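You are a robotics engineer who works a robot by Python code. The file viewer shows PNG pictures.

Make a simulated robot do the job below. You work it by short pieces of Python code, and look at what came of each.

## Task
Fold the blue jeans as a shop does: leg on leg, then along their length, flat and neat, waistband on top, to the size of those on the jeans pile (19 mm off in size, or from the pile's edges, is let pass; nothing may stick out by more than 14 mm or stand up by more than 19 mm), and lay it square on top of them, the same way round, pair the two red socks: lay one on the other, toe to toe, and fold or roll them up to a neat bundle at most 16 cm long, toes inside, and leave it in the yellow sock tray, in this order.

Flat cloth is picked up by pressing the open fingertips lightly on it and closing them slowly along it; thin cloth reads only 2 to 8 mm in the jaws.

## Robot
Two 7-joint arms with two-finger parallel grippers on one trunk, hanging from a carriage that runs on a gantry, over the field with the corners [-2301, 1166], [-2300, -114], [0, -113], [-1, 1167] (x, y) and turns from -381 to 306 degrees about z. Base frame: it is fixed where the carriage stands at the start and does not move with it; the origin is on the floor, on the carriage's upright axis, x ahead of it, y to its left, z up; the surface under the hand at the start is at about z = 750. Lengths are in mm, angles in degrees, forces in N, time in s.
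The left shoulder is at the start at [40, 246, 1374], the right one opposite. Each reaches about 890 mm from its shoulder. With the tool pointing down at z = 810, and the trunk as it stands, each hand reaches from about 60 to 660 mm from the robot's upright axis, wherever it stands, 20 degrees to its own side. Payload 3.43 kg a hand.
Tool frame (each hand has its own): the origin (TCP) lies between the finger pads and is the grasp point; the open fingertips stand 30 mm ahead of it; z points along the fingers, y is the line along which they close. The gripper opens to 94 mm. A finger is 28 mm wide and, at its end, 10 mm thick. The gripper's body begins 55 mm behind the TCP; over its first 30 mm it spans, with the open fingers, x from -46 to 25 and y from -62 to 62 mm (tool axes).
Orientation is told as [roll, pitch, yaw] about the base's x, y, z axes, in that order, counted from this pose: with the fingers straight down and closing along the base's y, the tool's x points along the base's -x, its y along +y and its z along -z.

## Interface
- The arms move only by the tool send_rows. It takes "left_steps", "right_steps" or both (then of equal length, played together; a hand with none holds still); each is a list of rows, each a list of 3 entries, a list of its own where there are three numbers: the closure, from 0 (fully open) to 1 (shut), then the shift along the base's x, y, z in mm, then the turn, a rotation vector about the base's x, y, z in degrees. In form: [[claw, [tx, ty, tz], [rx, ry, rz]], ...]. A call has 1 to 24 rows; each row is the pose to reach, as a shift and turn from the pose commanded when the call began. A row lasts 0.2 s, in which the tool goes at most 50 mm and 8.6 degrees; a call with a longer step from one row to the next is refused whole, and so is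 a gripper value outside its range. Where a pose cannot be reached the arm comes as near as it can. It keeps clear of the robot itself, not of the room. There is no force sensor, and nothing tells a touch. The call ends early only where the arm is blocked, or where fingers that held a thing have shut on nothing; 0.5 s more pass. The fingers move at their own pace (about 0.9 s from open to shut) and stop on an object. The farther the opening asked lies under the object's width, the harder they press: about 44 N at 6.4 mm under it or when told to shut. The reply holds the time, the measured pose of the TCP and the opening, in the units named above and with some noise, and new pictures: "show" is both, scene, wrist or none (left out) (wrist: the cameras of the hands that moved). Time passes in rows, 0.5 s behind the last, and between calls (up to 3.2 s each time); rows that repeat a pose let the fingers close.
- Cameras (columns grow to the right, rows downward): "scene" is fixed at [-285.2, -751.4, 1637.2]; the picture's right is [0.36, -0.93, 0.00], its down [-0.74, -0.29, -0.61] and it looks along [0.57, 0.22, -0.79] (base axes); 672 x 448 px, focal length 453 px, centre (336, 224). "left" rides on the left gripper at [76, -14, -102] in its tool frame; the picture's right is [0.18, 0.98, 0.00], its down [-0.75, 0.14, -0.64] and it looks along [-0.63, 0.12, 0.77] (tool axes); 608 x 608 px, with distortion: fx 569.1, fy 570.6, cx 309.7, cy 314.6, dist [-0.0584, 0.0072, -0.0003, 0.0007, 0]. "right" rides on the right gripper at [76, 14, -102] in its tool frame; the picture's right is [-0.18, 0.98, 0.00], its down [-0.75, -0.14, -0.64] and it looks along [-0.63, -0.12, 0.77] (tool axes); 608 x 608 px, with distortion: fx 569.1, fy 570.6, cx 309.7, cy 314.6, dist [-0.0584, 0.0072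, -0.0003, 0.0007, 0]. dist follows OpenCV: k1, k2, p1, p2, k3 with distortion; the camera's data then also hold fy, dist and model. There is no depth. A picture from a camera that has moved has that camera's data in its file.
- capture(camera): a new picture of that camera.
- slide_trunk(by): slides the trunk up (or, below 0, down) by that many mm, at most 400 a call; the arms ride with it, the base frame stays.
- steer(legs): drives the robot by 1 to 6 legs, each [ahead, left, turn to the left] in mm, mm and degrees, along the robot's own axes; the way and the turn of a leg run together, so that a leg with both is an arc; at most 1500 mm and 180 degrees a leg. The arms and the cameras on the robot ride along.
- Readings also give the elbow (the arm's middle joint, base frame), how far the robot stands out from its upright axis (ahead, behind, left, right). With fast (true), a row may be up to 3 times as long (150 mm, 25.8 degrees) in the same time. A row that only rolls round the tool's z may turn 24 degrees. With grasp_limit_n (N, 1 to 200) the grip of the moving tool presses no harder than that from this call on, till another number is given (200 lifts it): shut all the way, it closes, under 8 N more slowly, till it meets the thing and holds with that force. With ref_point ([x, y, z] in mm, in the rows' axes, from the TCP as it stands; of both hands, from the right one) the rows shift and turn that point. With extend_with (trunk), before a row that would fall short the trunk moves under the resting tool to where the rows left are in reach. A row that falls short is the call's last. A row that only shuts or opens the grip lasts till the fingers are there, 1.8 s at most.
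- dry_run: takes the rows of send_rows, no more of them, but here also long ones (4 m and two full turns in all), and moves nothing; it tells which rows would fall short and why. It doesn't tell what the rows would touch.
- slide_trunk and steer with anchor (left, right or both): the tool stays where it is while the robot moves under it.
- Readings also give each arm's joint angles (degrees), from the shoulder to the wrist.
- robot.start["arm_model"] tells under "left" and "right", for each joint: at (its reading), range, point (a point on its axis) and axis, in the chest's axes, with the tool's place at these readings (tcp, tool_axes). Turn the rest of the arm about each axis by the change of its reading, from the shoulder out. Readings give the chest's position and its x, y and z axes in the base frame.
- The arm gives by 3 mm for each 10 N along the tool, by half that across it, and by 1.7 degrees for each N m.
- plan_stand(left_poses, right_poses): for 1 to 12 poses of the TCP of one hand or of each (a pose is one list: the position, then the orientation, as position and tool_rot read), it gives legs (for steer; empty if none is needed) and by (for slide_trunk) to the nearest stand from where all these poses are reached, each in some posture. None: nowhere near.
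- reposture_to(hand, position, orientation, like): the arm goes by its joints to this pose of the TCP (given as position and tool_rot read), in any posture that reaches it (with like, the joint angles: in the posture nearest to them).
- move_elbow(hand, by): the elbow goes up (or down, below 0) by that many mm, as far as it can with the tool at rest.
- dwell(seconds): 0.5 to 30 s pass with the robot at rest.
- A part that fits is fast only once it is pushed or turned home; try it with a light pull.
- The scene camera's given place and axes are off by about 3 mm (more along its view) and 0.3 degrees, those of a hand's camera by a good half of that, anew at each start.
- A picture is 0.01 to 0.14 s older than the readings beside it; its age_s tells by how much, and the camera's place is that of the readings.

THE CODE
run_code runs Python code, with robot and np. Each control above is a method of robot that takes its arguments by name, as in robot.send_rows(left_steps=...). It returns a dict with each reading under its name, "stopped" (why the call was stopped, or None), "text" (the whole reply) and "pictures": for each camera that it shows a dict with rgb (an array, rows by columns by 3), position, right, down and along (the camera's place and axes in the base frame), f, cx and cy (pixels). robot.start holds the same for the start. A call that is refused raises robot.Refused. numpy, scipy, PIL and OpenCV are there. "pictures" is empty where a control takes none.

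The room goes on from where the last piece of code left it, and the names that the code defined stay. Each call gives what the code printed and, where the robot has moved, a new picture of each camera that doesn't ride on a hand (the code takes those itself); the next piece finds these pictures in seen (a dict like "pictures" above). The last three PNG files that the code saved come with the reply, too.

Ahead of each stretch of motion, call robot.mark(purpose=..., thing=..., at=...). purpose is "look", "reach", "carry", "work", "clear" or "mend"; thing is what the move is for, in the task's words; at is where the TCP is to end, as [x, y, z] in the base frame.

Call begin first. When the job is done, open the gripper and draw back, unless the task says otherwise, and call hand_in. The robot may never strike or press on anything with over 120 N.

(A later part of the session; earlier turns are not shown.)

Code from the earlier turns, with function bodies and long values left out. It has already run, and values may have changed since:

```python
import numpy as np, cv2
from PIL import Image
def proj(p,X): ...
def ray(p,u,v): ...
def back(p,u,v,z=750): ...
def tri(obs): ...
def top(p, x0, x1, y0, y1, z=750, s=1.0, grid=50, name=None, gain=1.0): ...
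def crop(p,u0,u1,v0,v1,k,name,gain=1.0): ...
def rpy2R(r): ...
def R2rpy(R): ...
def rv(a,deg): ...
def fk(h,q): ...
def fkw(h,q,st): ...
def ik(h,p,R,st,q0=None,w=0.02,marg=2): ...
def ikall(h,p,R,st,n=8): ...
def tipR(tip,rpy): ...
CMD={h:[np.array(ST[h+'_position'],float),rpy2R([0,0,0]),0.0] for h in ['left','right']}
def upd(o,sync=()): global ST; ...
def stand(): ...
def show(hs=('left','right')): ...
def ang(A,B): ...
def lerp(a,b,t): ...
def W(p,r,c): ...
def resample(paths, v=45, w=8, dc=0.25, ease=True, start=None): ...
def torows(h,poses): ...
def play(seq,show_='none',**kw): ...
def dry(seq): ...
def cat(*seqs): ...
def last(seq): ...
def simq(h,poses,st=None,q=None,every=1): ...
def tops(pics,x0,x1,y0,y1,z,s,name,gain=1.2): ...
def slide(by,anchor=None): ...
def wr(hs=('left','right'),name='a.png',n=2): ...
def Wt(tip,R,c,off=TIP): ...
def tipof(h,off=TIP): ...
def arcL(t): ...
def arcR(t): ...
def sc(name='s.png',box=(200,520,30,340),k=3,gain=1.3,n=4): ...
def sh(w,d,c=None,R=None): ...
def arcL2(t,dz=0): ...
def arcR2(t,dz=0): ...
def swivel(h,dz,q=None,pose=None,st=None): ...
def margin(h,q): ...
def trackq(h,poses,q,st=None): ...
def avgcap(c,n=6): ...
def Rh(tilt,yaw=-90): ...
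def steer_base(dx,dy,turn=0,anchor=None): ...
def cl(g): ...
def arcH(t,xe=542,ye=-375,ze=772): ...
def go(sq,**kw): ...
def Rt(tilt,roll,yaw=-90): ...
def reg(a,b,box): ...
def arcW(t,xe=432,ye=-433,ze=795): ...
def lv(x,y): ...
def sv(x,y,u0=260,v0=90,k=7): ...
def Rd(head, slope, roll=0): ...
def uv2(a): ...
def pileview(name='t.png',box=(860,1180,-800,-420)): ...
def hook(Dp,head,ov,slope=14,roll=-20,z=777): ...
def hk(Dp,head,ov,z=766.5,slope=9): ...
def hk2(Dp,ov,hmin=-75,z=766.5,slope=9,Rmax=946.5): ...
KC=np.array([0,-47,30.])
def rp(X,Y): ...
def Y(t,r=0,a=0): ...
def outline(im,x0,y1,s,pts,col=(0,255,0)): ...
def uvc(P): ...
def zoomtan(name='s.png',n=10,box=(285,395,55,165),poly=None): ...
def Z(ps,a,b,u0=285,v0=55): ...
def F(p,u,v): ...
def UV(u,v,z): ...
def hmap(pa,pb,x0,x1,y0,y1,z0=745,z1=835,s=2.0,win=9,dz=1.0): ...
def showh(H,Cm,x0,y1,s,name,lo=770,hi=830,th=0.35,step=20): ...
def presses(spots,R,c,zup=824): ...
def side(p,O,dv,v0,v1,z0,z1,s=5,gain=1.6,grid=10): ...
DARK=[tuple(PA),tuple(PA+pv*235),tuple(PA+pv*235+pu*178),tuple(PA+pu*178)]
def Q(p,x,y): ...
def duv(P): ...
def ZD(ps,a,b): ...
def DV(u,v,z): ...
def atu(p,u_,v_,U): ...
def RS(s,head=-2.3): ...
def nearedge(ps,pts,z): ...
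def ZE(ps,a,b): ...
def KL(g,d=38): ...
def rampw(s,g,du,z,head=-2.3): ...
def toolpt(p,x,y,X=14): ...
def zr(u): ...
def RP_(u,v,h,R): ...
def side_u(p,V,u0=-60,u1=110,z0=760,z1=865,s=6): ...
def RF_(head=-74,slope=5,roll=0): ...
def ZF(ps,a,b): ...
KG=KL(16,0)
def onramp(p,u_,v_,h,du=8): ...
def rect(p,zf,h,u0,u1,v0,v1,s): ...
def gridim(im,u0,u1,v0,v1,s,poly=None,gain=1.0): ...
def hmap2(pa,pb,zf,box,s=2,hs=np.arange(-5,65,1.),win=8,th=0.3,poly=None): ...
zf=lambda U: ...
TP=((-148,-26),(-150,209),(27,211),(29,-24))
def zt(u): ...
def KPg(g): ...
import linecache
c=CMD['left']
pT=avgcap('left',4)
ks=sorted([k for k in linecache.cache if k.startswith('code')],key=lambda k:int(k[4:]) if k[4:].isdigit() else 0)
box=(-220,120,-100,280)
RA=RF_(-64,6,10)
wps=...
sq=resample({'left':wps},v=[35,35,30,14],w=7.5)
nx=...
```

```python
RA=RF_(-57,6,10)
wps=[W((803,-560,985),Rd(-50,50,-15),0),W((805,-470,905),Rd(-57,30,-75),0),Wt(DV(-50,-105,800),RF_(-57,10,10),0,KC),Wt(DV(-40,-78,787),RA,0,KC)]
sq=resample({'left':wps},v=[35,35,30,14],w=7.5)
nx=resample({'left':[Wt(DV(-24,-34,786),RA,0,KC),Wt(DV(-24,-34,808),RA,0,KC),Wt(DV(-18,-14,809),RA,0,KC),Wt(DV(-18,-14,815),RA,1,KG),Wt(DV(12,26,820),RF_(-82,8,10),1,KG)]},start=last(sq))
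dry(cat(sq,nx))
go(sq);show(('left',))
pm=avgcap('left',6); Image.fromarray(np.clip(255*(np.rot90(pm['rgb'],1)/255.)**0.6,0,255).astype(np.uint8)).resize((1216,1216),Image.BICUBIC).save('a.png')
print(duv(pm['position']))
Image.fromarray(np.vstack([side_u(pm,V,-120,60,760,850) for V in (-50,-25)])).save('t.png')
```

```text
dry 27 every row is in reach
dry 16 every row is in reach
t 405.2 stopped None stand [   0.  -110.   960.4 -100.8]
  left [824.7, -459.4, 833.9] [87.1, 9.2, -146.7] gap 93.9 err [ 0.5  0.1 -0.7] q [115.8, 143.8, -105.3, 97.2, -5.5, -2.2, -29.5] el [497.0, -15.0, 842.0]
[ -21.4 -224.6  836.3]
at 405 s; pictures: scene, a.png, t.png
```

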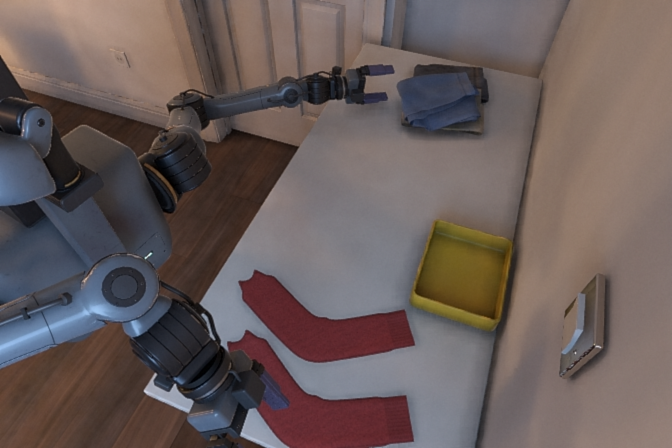

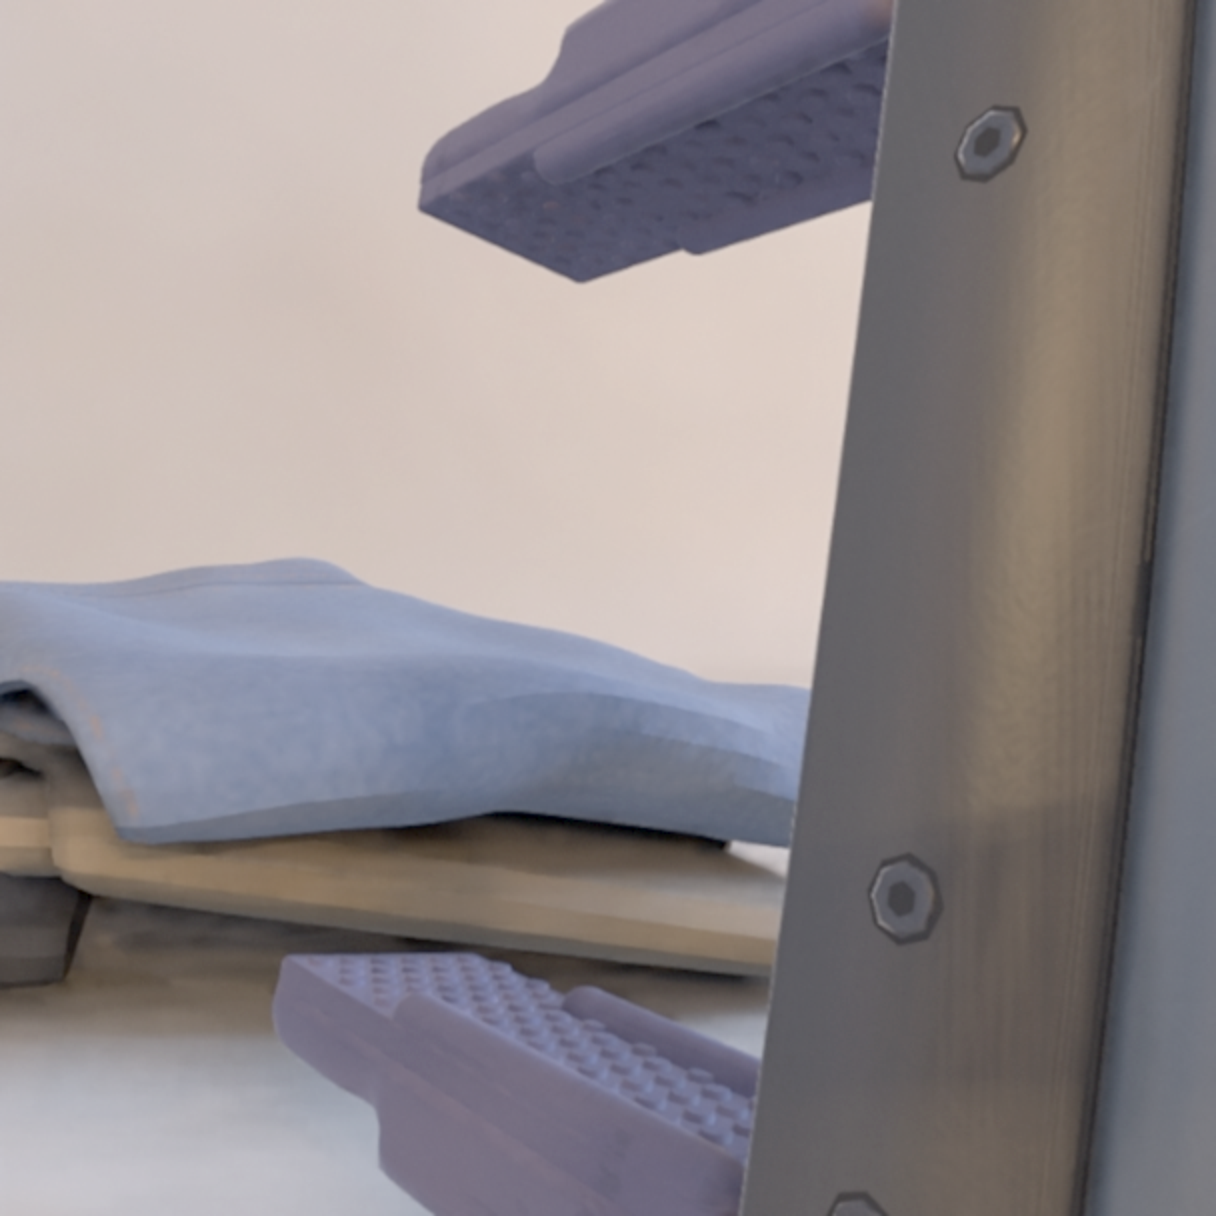

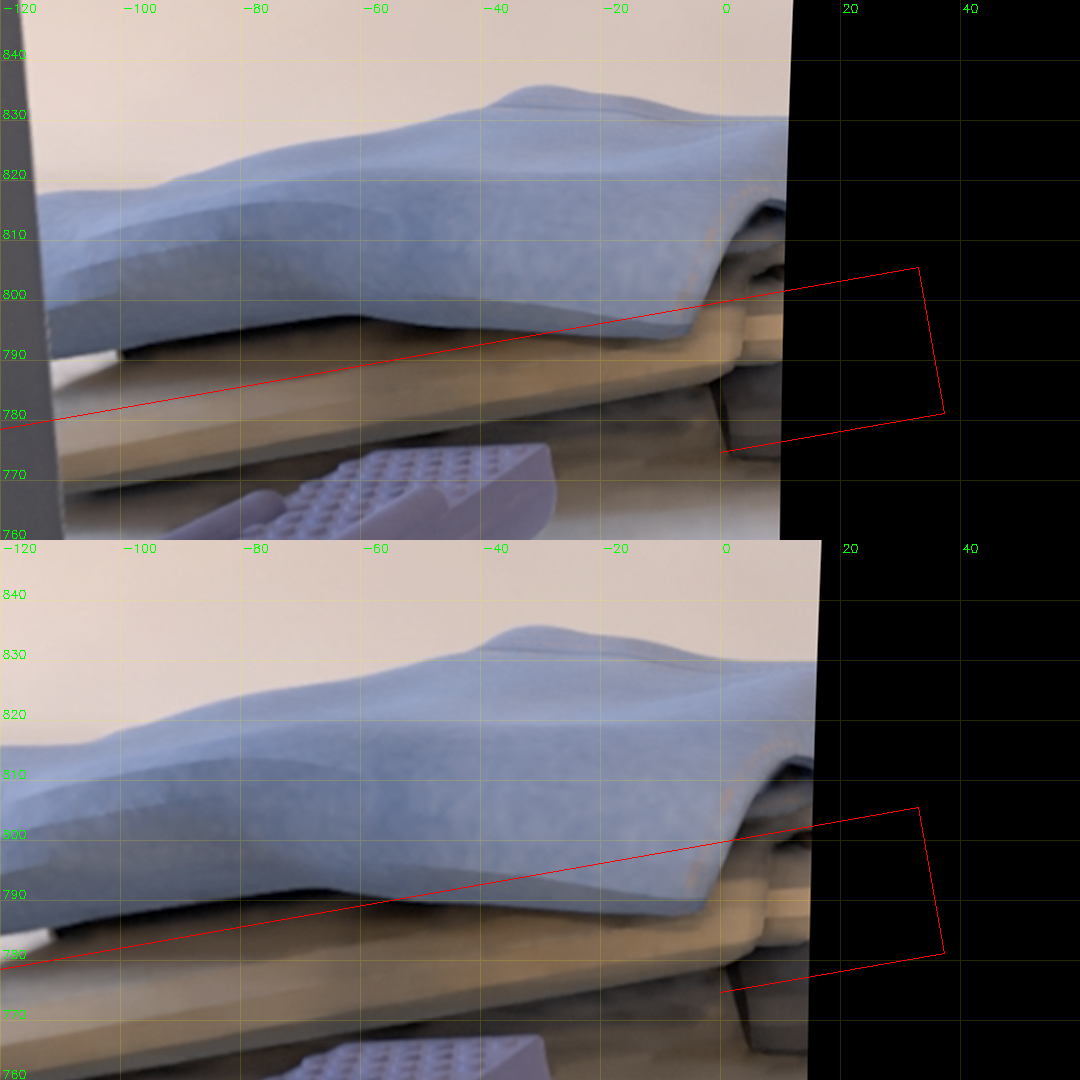

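```python
wps=[Wt(DV(-26,-35,787),RA,0,KC),Wt(DV(-26,-34,808),RA,0,KC),Wt(DV(-21,-16,809.5),RF_(-57,8,10),0,KC)]
sq=resample({'left':wps},v=[14,9,7])
RG=RF_(-57,8,10)
wp2=[Wt(DV(-21,-16,811),RG,cl(55),KL(55,0)),Wt(DV(-21,-16,813),RG,cl(14),KL(14,0))]
s2=resample({'left':wp2},v=8,dc=0.09,ease=False,start=last(sq)); s2['left']+=[sh(wp2[-1],[0,0,0],1.0)]
go(sq)
pm=avgcap('left',3); Image.fromarray(np.clip(255*(np.rot90(pm['rgb'],1)/255.)**0.6,0,255).astype(np.uint8)).resize((1000,1000),Image.BICUBIC).save('a.png')
ps=zoomtan(n=8,box=(385,505,40,140),poly=DARK)
```

```text
dry 10 every row is in reach
at 407 s; pictures: scene, a.png, s.png
```

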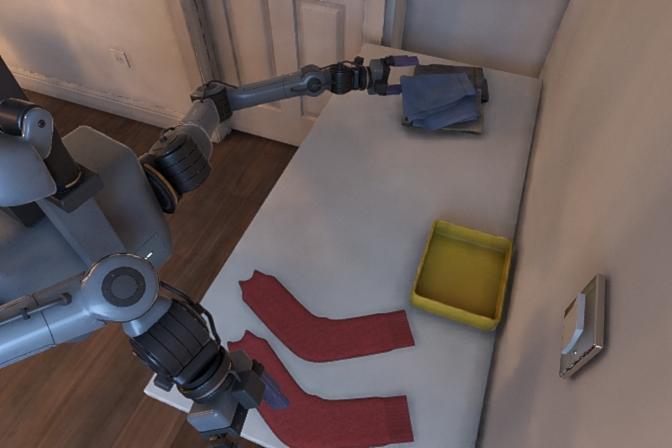

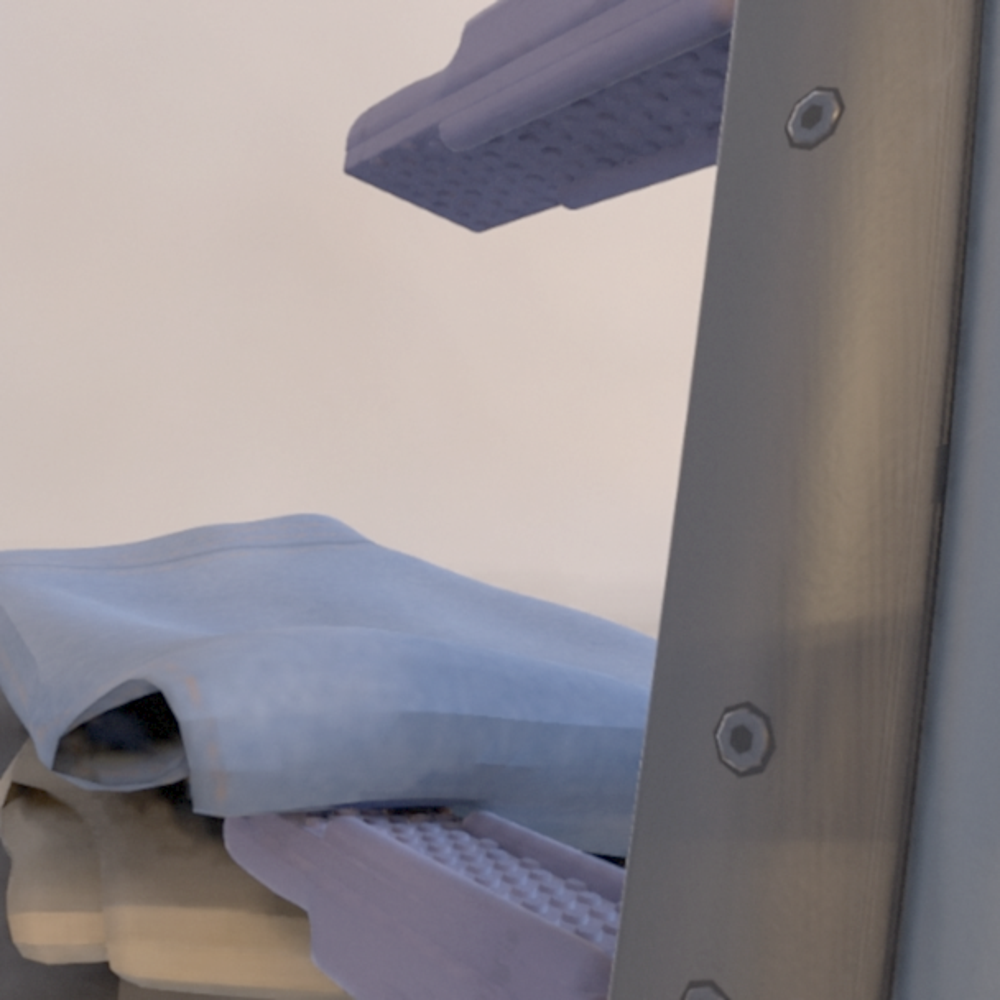

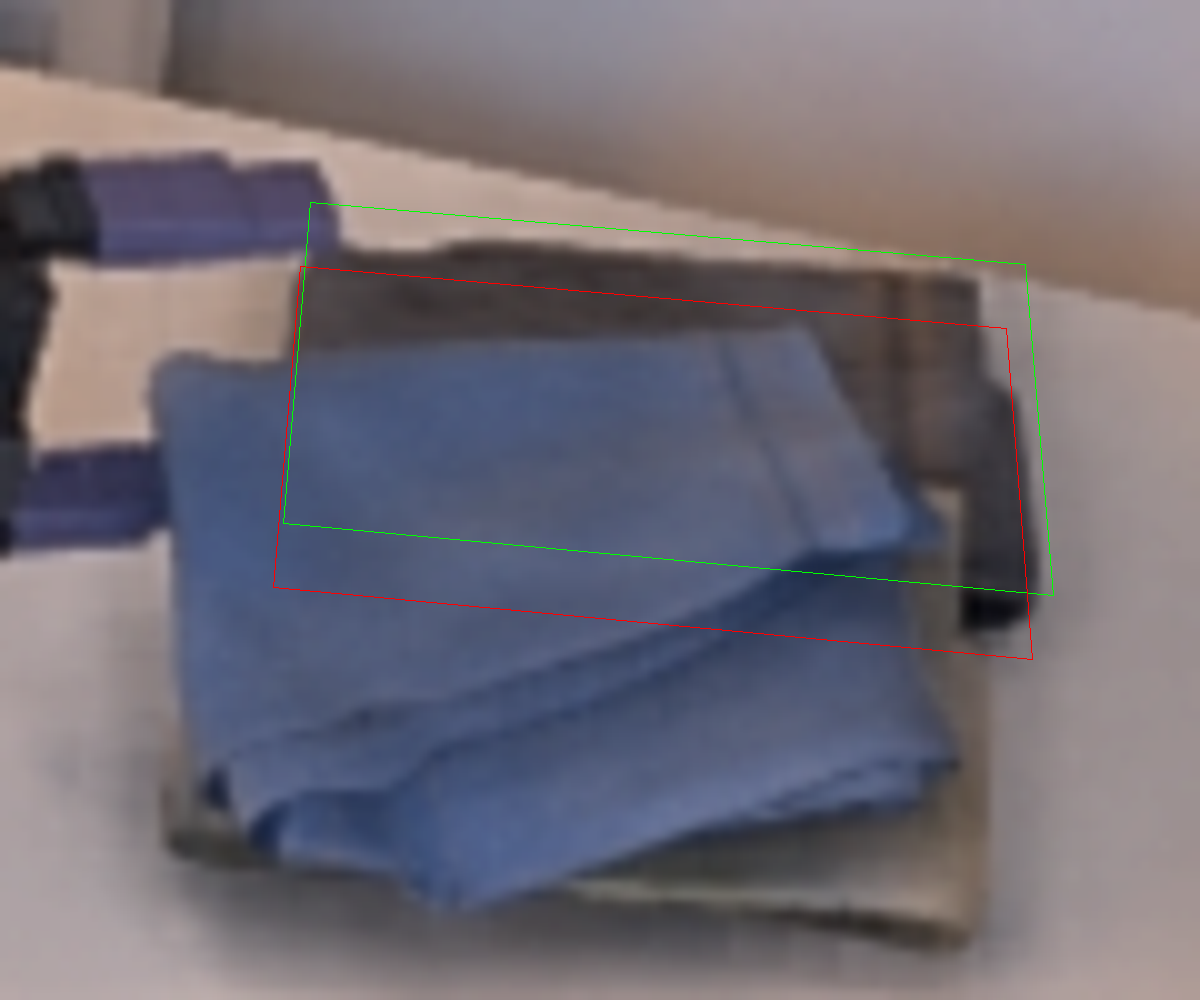

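```python
go(s2,grasp_limit_n=16); show(['left'])
pm=avgcap('left',3); Image.fromarray(np.clip(255*(np.rot90(pm['rgb'],1)/255.)**0.6,0,255).astype(np.uint8)).resize((1000,1000),Image.BICUBIC).save('a.png')
ps=zoomtan(n=8,box=(385,505,40,140),poly=DARK)
print(duv(tipof('left',KG)))
```

```text
dry 11 every row is in reach
t 412.9 stopped None stand [-1.000e-01 -1.100e+02  9.589e+02 -1.008e+02]
  left [860.7, -510.6, 821.4] [85.4, 9.4, -146.8] gap 14.6 err [ 0.   0.6 -0.8] q [118.2, 133.1, -109.4, 85.2, -4.6, -1.6, -28.3] el [531.0, -69.0, 851.0]
[-20.7 -16.7 811.2]
at 413 s; pictures: scene, a.png, s.png
```

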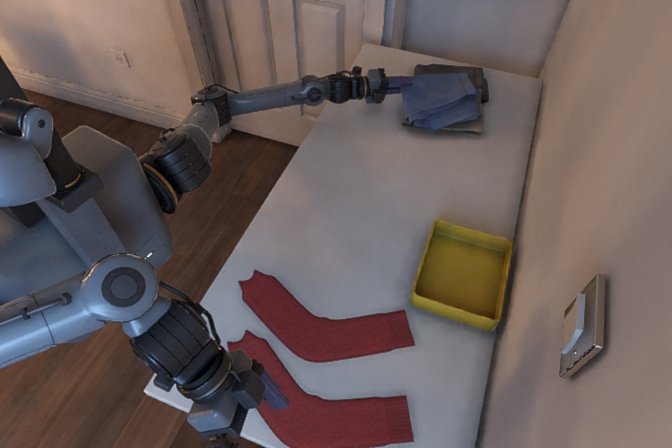

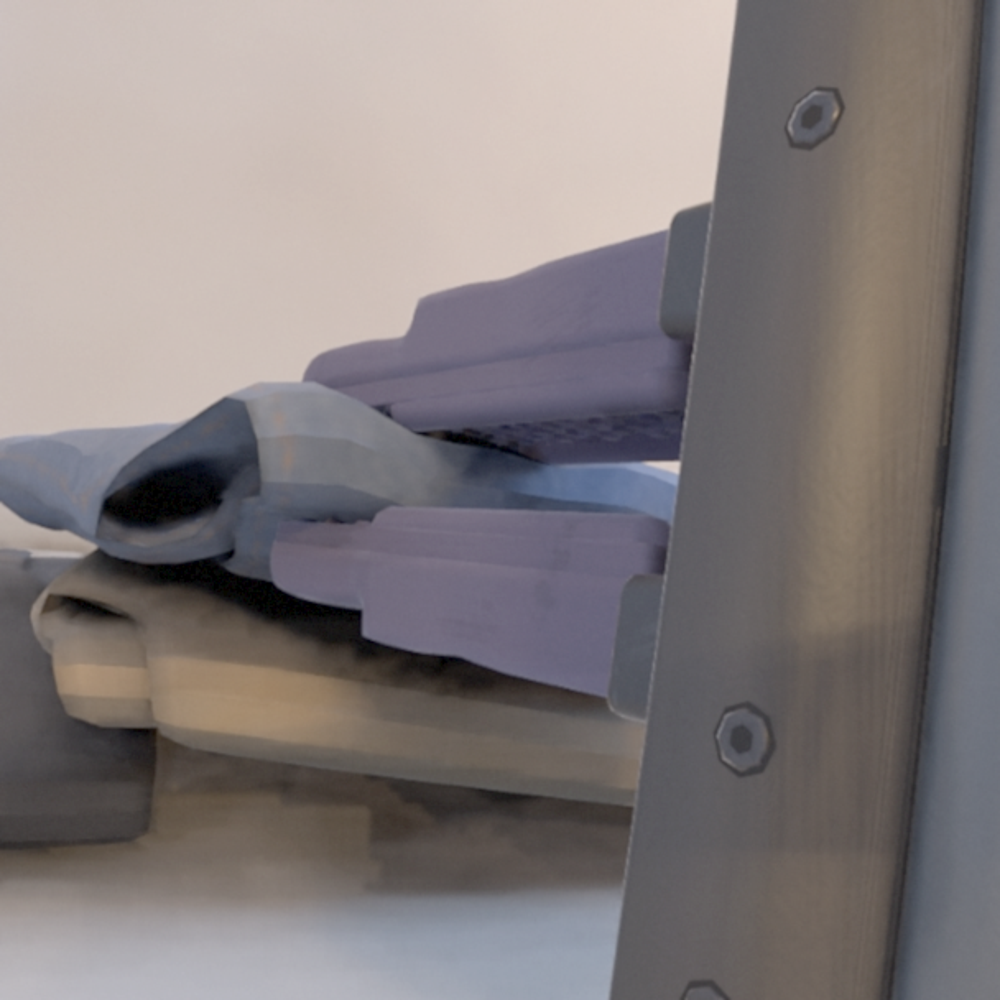

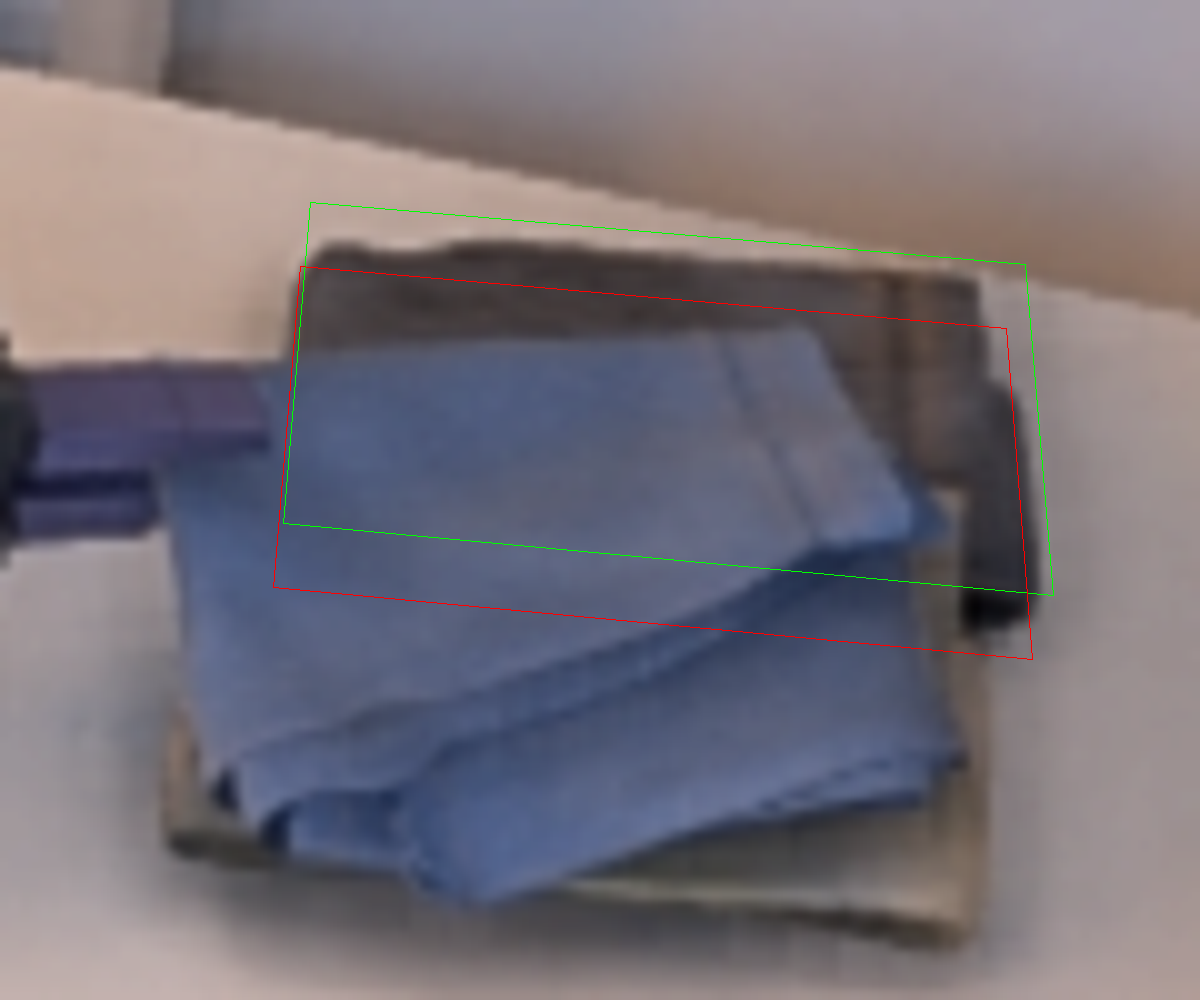

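```python
def gp(u,v,hd,dz=0): return Wt(DV(u,v,812+0.175*(u+21)+dz),RF_(hd,8,10),1,KG)
go(resample({'left':[gp(-10,-13,-64,1),gp(0,-4,-71,1)]},v=5,w=2.5)); show(['left'])
pm=avgcap('left',3); Image.fromarray(np.clip(255*(np.rot90(pm['rgb'],1)/255.)**0.6,0,255).astype(np.uint8)).resize((1000,1000),Image.BICUBIC).save('a.png')
ps=zoomtan(n=8,box=(385,505,40,140),poly=DARK)
```

```text
dry 8 every row is in reach
t 414.9 stopped None stand [  -0.  -110.   958.9 -100.8]
  left [889.9, -514.5, 827.6] [82.8, 10.1, -161.3] gap 14.6 err [ 0.1  1.  -0.4] q [113.0, 124.7, -105.7, 66.9, -11.7, 22.7, -27.7] el [553.0, -102.0, 886.0]
at 415 s; pictures: scene, a.png, s.png
```

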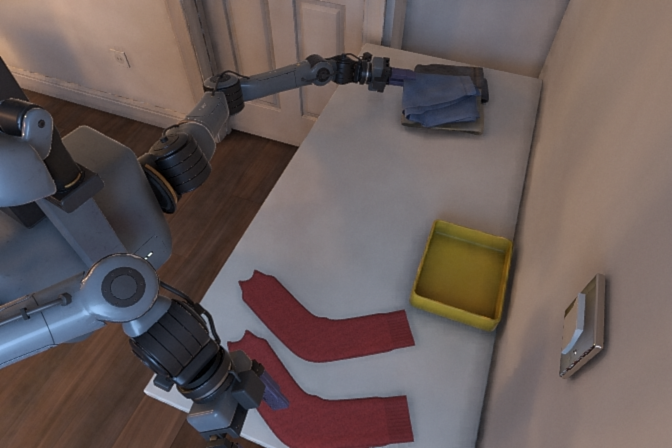

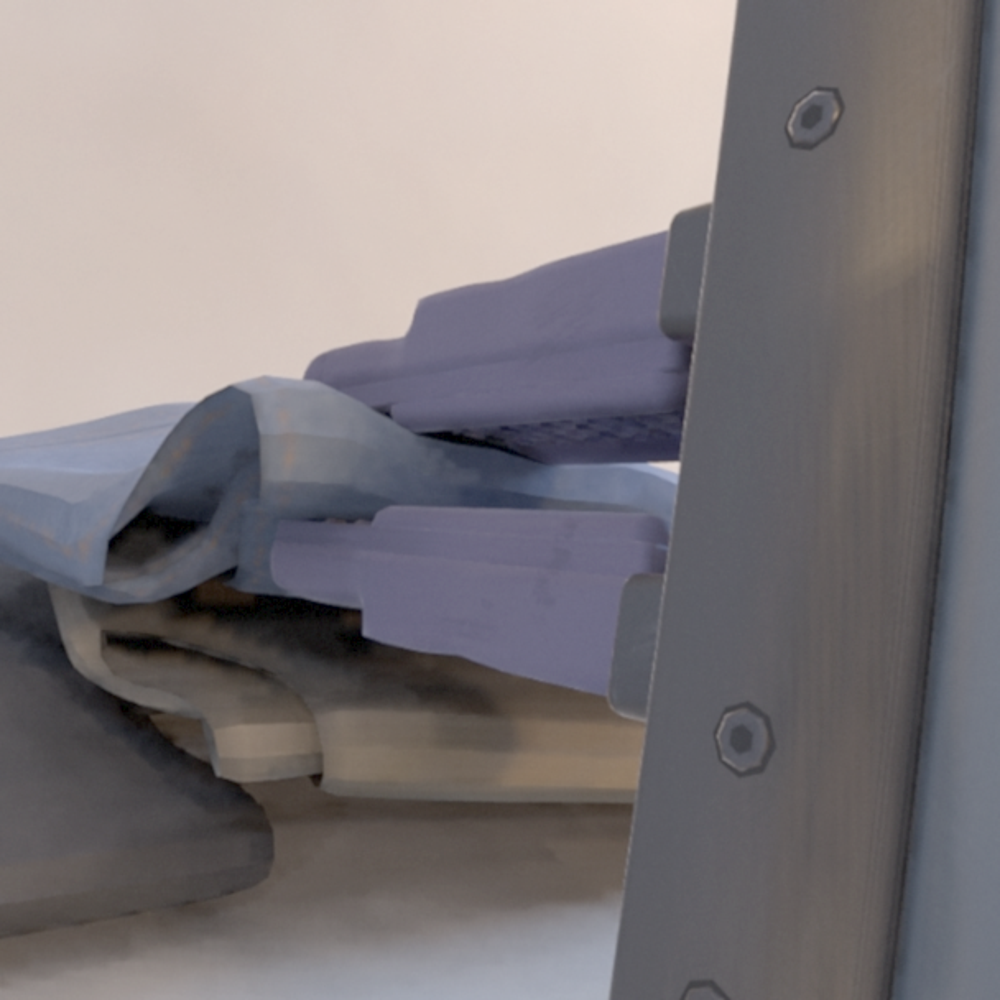

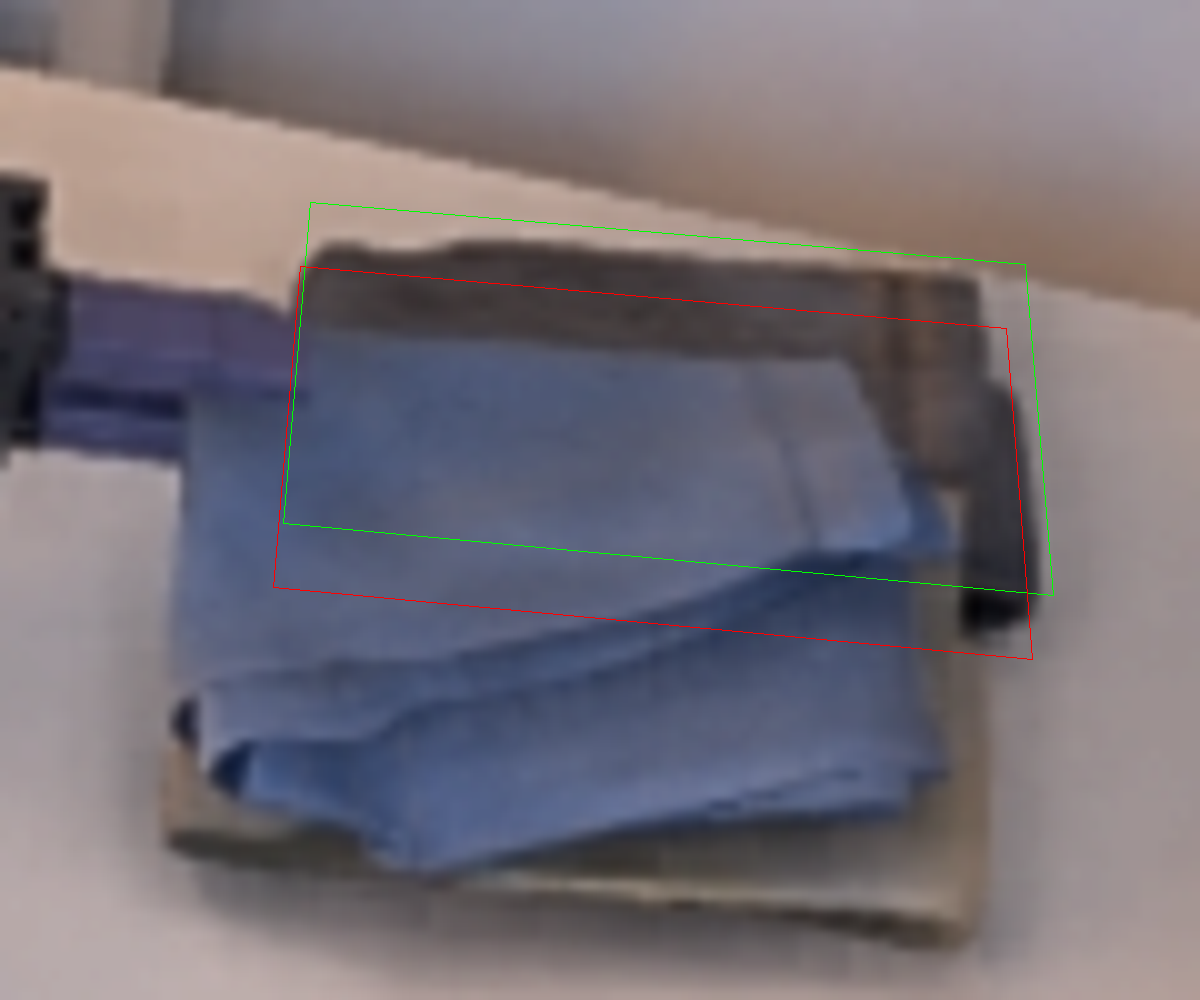

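```python
old={'farband':((808,325),20),'nearband':((905,525),35),'knee':((955,760),10),'hem':((455,905),3),'wf1':((205,790),14),'wf2':((255,845),8),'faredge':((320,360),20)}
new={'farband':(845,362),'nearband':(912,525),'knee':(945,770),'hem':(420,872),'wf1':(178,720),'wf2':(215,785),'faredge':(335,332)}
def meas(ps,new):
    for k,(xy,h) in old.items():
        if k in new: print(k,onramp(*ZF(ps,*xy),h),'->',onramp(*ZF(ps,*new[k]),h))
meas(ps,new)
print('tan',[onramp(*ZF(ps,a,b),0).tolist() for a,b in ((165,815),(980,905),(962,490))])
```

```text
farband [ 47.3 149.9 829.3] -> [ 33.3 161.2 826.8]
nearband [-47.4 176.4 827.7] -> [-47.2 178.4 827.7]
knee [-107.3  197.2  792.2] -> [-111.4  194.4  791.5]
hem [-171.5   58.2  773.9] -> [-160.9   47.5  775.8]
wf1 [-149.9  -16.6  788.7] -> [-125.   -26.5  793.1]
wf2 [-1.621e+02 -5.000e-01  7.806e+02] -> [-141.5  -13.7  784.2]
faredge [ 14.7   4.1 823.6] -> [ 26.9   7.8 825.7]
tan [[-146.3, -26.9, 775.3], [-149.4, 207.0, 774.8], [9.1, 201.2, 802.6]]
at 415 s; pictures: none, as the robot has not moved
```

```python
go(resample({'left':[gp(5,7,-76,1),gp(7,16,-79,1)]},v=5,w=2.5)); show(['left'])
pm=avgcap('left',3); Image.fromarray(np.clip(255*(np.rot90(pm['rgb'],1)/255.)**0.6,0,255).astype(np.uint8)).resize((1000,1000),Image.BICUBIC).save('a.png')
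ps=zoomtan(n=8,box=(385,505,40,140),poly=DARK)
```

```text
dry 6 every row is in reach
t 416.7 stopped None stand [-2.000e-01 -1.098e+02  9.589e+02 -1.008e+02]
  left [905.3, -531.5, 829.6] [81.7, 9.9, -169.3] gap 13.9 err [ 0.5  1.  -0.3] q [112.2, 115.5, -107.9, 50.8, -13.3, 37.9, -27.7] el [567.0, -151.0, 905.0]
at 417 s; pictures: scene, a.png, s.png
```

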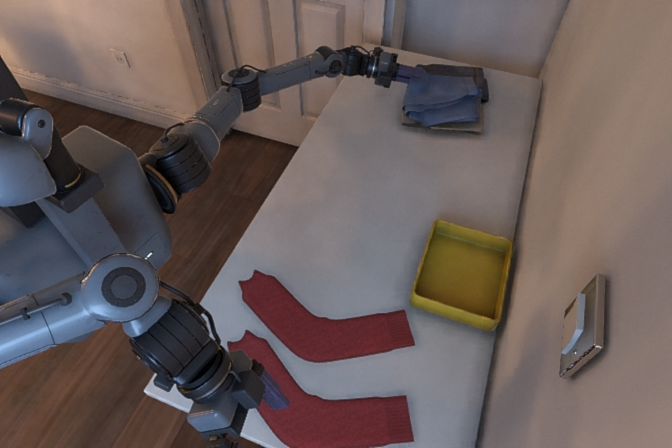

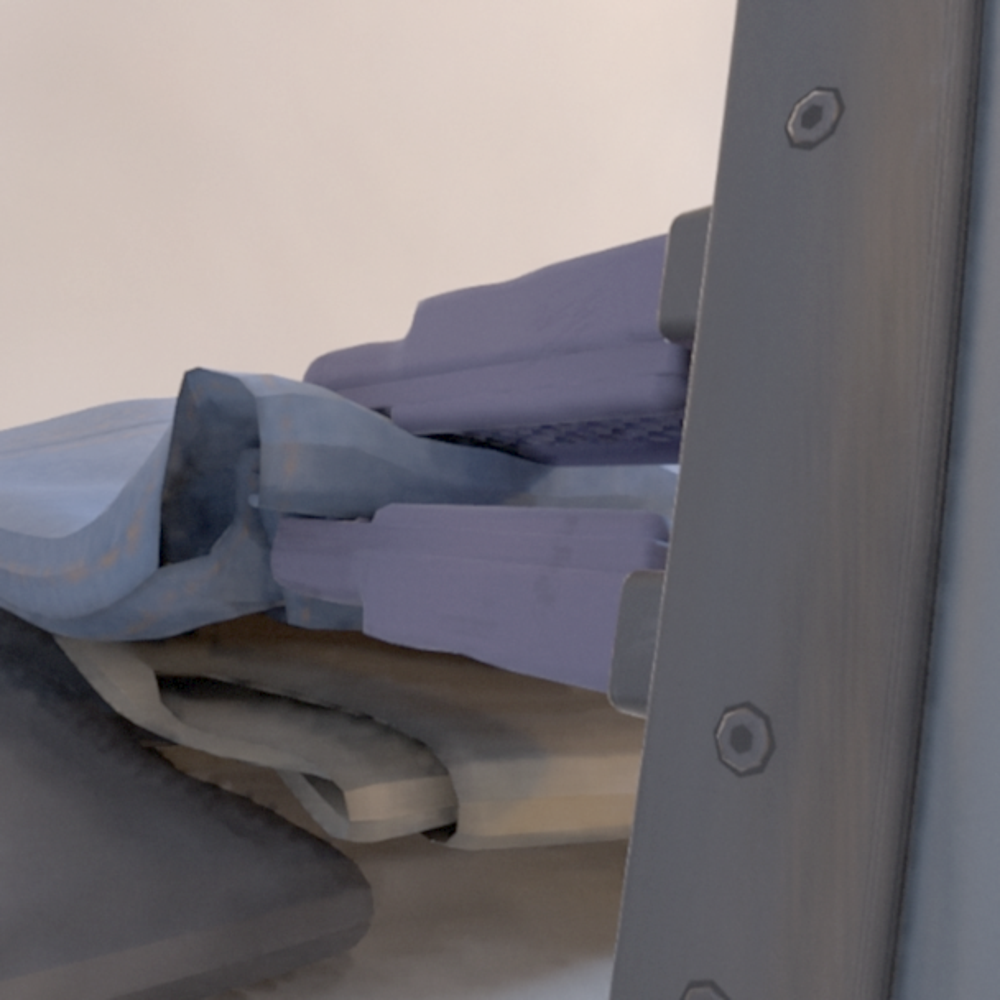

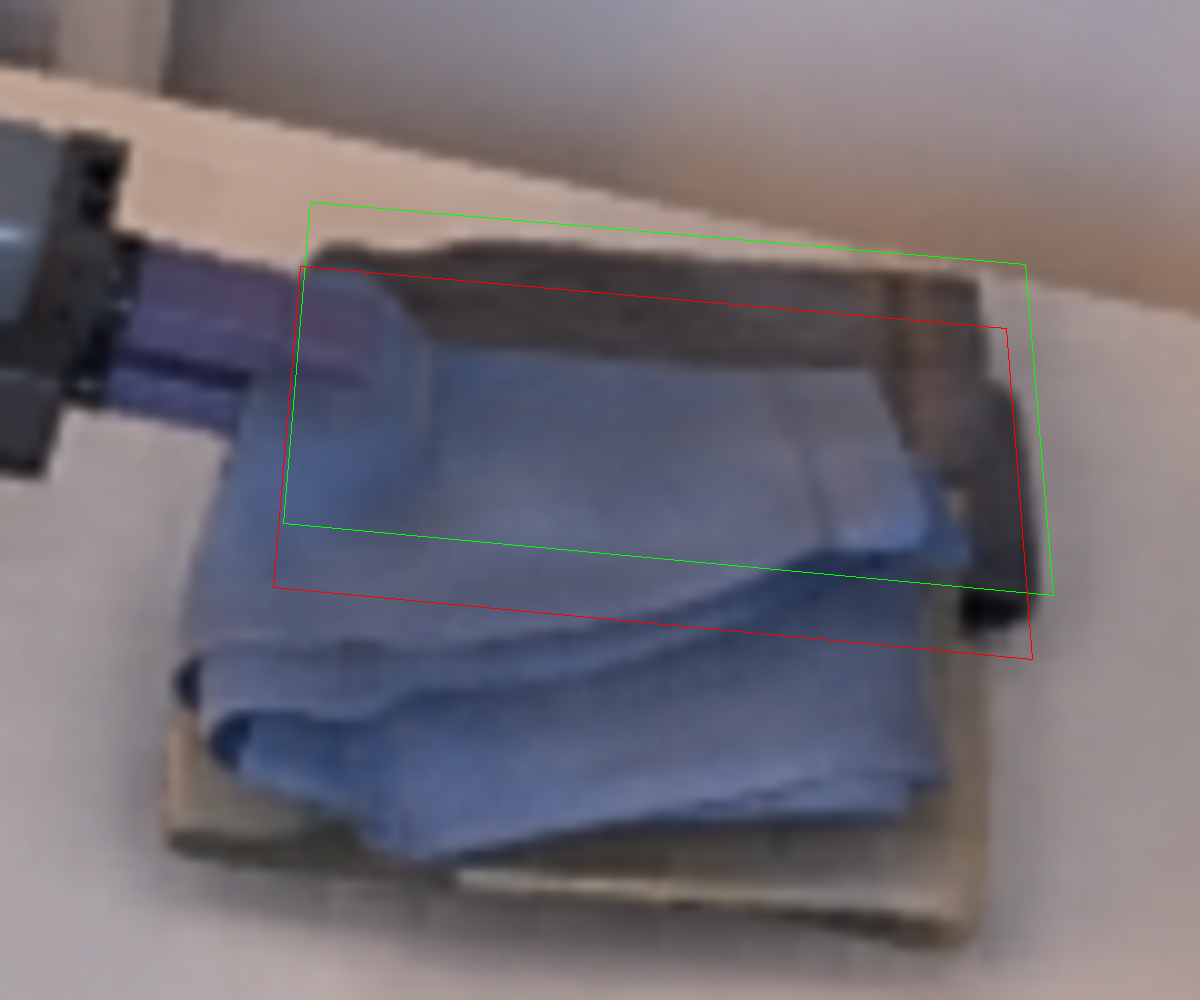

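```python
meas(ps,{'farband':(872,370),'nearband':(925,530),'knee':(945,778),'hem':(415,858),'wf1':(180,685),'wf2':(215,755),'faredge':(460,345)})
Image.fromarray(np.clip(255*(np.rot90(pm['rgb'],1)/255.)**0.6,0,255).astype(np.uint8)[200:450,0:300]).resize((1200,1000),Image.BICUBIC).save('a.png')
print(duv(pm['position']))
```

```text
farband [ 47.3 149.9 829.3] -> [ 31.  169.3 826.4]
nearband [-47.4 176.4 827.7] -> [-48.6 182.2 827.5]
knee [-107.3  197.2  792.2] -> [-114.4  194.4  790.9]
hem [-171.5   58.2  773.9] -> [-155.9   45.8  776.6]
wf1 [-149.9  -16.6  788.7] -> [-111.7  -27.1  795.4]
wf2 [-1.621e+02 -5.000e-01  7.806e+02] -> [-130.4  -14.6  786.1]
faredge [ 14.7   4.1 823.6] -> [ 26.1  45.8 825.6]
[  84.8 -114.4  842.7]
at 417 s; pictures: a.png
```

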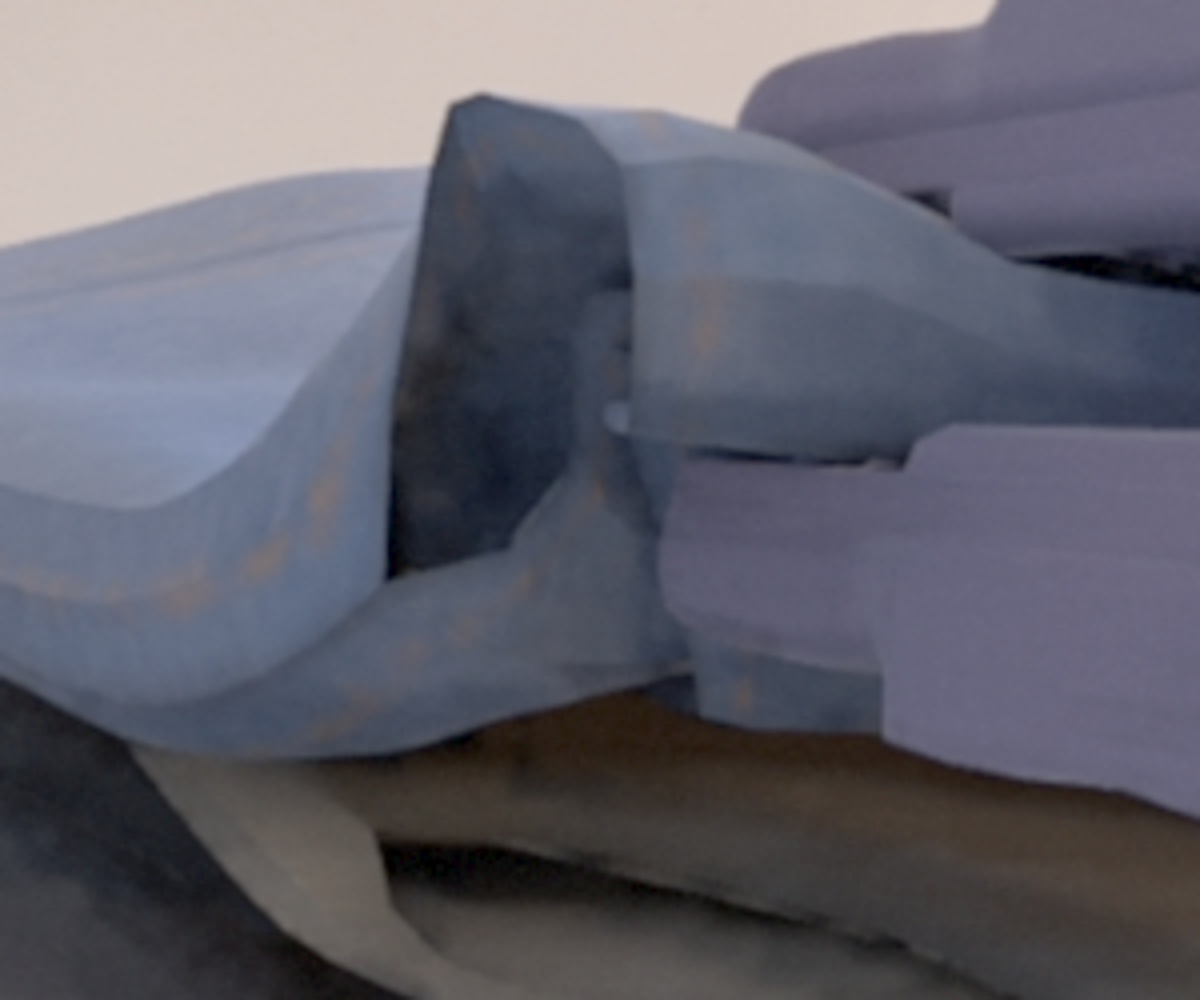

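```python
go(resample({'left':[gp(4,4,-80,1),gp(1,-8,-81,0.5)]},v=5,w=2.5)); show(['left'])
pm=avgcap('left',3); Image.fromarray(np.clip(255*(np.rot90(pm['rgb'],1)/255.)**0.6,0,255).astype(np.uint8)).resize((1000,1000),Image.BICUBIC).save('a.png')
ps=zoomtan(n=8,box=(385,505,40,140),poly=DARK)
```

```text
dry 6 every row is in reach
t 418.4 stopped None stand [  -0.  -110.2  958.9 -100.8]
  left [895.2, -509.9, 827.8] [81.3, 9.8, -171.4] gap 13.9 err [ 0.5  0.3 -0.8] q [109.0, 119.0, -105.5, 54.5, -14.3, 39.9, -28.3] el [564.0, -129.0, 906.0]
at 419 s; pictures: scene, a.png, s.png
```

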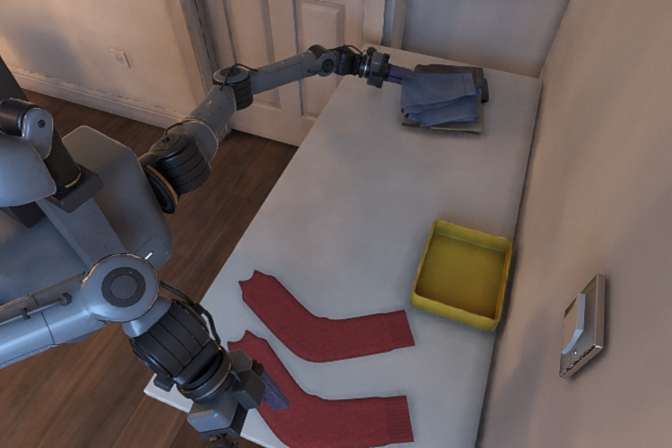

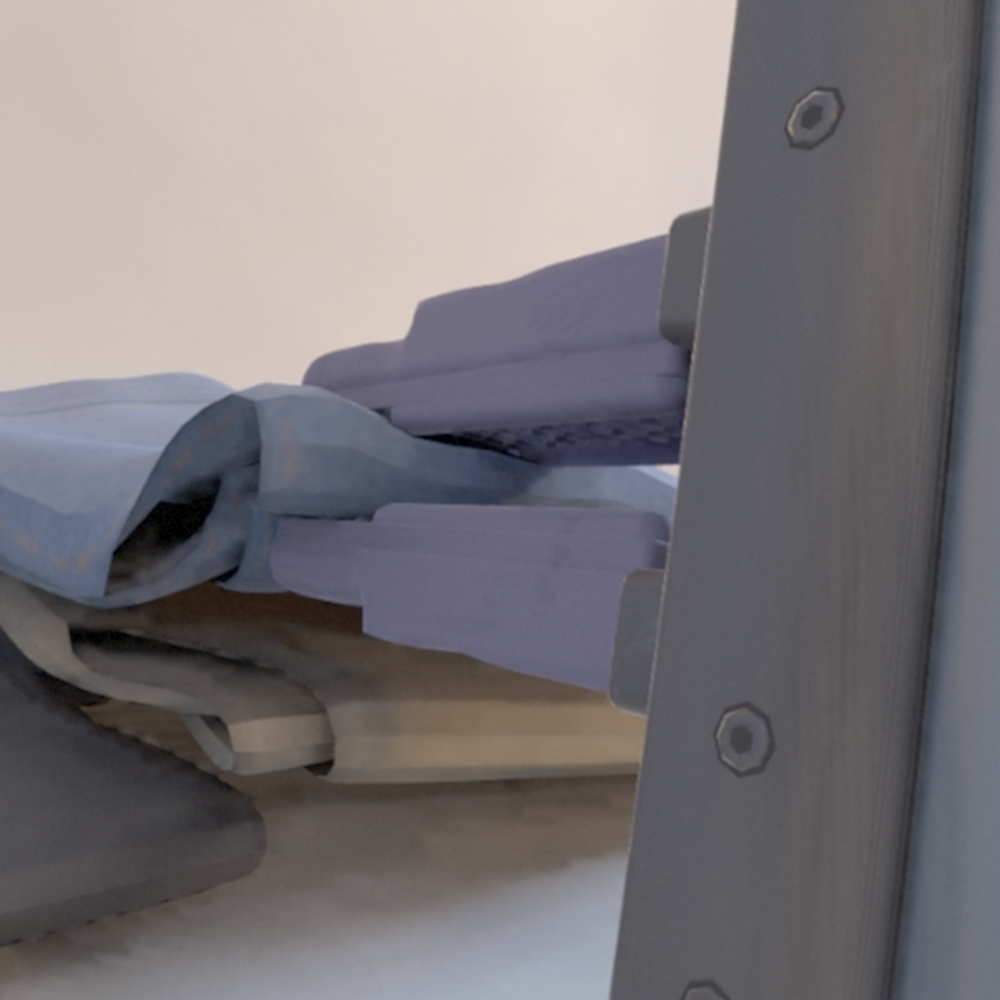

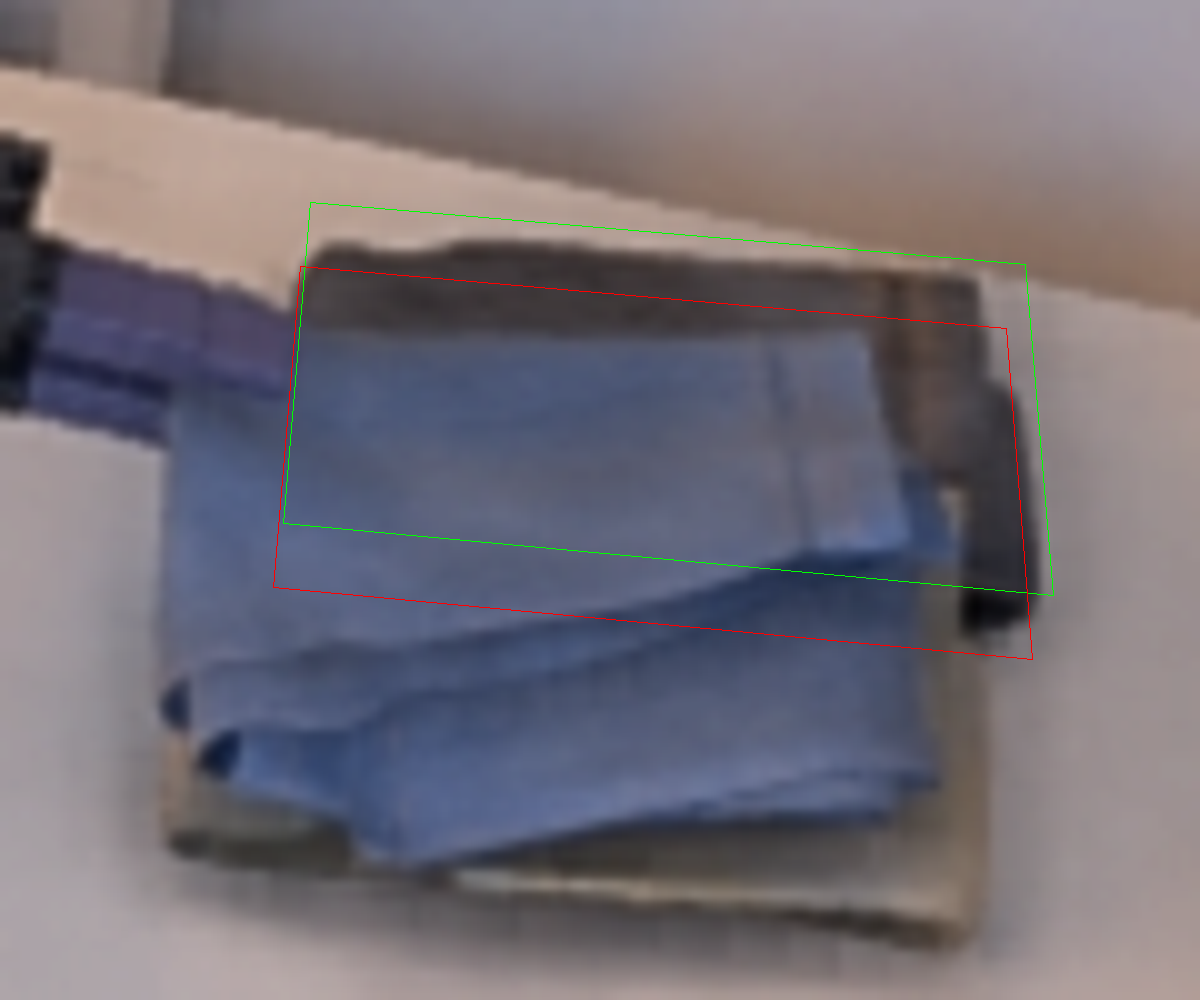

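```python
meas(ps,{'farband':(868,335),'nearband':(908,530),'knee':(938,782),'hem':(405,862),'wf1':(168,705),'wf2':(205,765),'faredge':(450,335)})
def plane_hit(ps,a,b,obs):
    n=np.cross(ray(*ZF(ps,*a)),ray(*ZF(ps,*b)));d=ray(*obs);o=obs[0]['position']
    return duv(o+d*((ps['position']-o)@n)/(d@n))
for xy in ((108,596),(50,585),(0,558),(130,500),(0,490)):
    print(xy,plane_hit(ps,(300,330),(868,335),Q(pm,xy[0]*.608,xy[1]*.608)))
X,e=tri([ZF(ps,890,500),Q(pm,185*.608,374*.608)]);print('band hump',duv(X),e)
# tan far top edge in the hand picture
for xy in ((0,575),(72,630),(235,725)):
    print('tan',[duv(back(*Q(pm,xy[0]*.608,xy[1]*.608),z)).tolist() for z in (800,804)])
```

```text
farband [ 47.3 149.9 829.3] -> [ 45.3 167.9 828.9]
nearband [-47.4 176.4 827.7] -> [-49.2 177.3 827.4]
knee [-107.3  197.2  792.2] -> [-116.1  192.4  790.6]
hem [-171.5   58.2  773.9] -> [-157.8   43.   776.3]
wf1 [-149.9  -16.6  788.7] -> [-119.7  -29.9  794. ]
wf2 [-1.621e+02 -5.000e-01  7.806e+02] -> [-134.5  -17.2  785.4]
faredge [ 14.7   4.1 823.6] -> [ 29.9  42.5 826.2]
(108, 596) [ 44.5 -22.4 811.9]
(50, 585) [ 47.9 -10.8 810.8]
(0, 558) [ 50.    5.7 810.9]
(130, 500) [ 34.8  -1.3 820.2]
(0, 490) [ 44.5  30.5 816.8]
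band hump [-43.8 171.  834.3] [0.9524151988096408, 0.9524151988098281]
tan [[41.4, 41.7, 800.0], [45.4, 24.7, 804.0]]
tan [[40.1, 4.5, 800.0], [44.3, -8.8, 804.0]]
tan [[35.1, -38.9, 800.0], [39.7, -48.1, 804.0]]
at 419 s; pictures: none, as the robot has not moved
```

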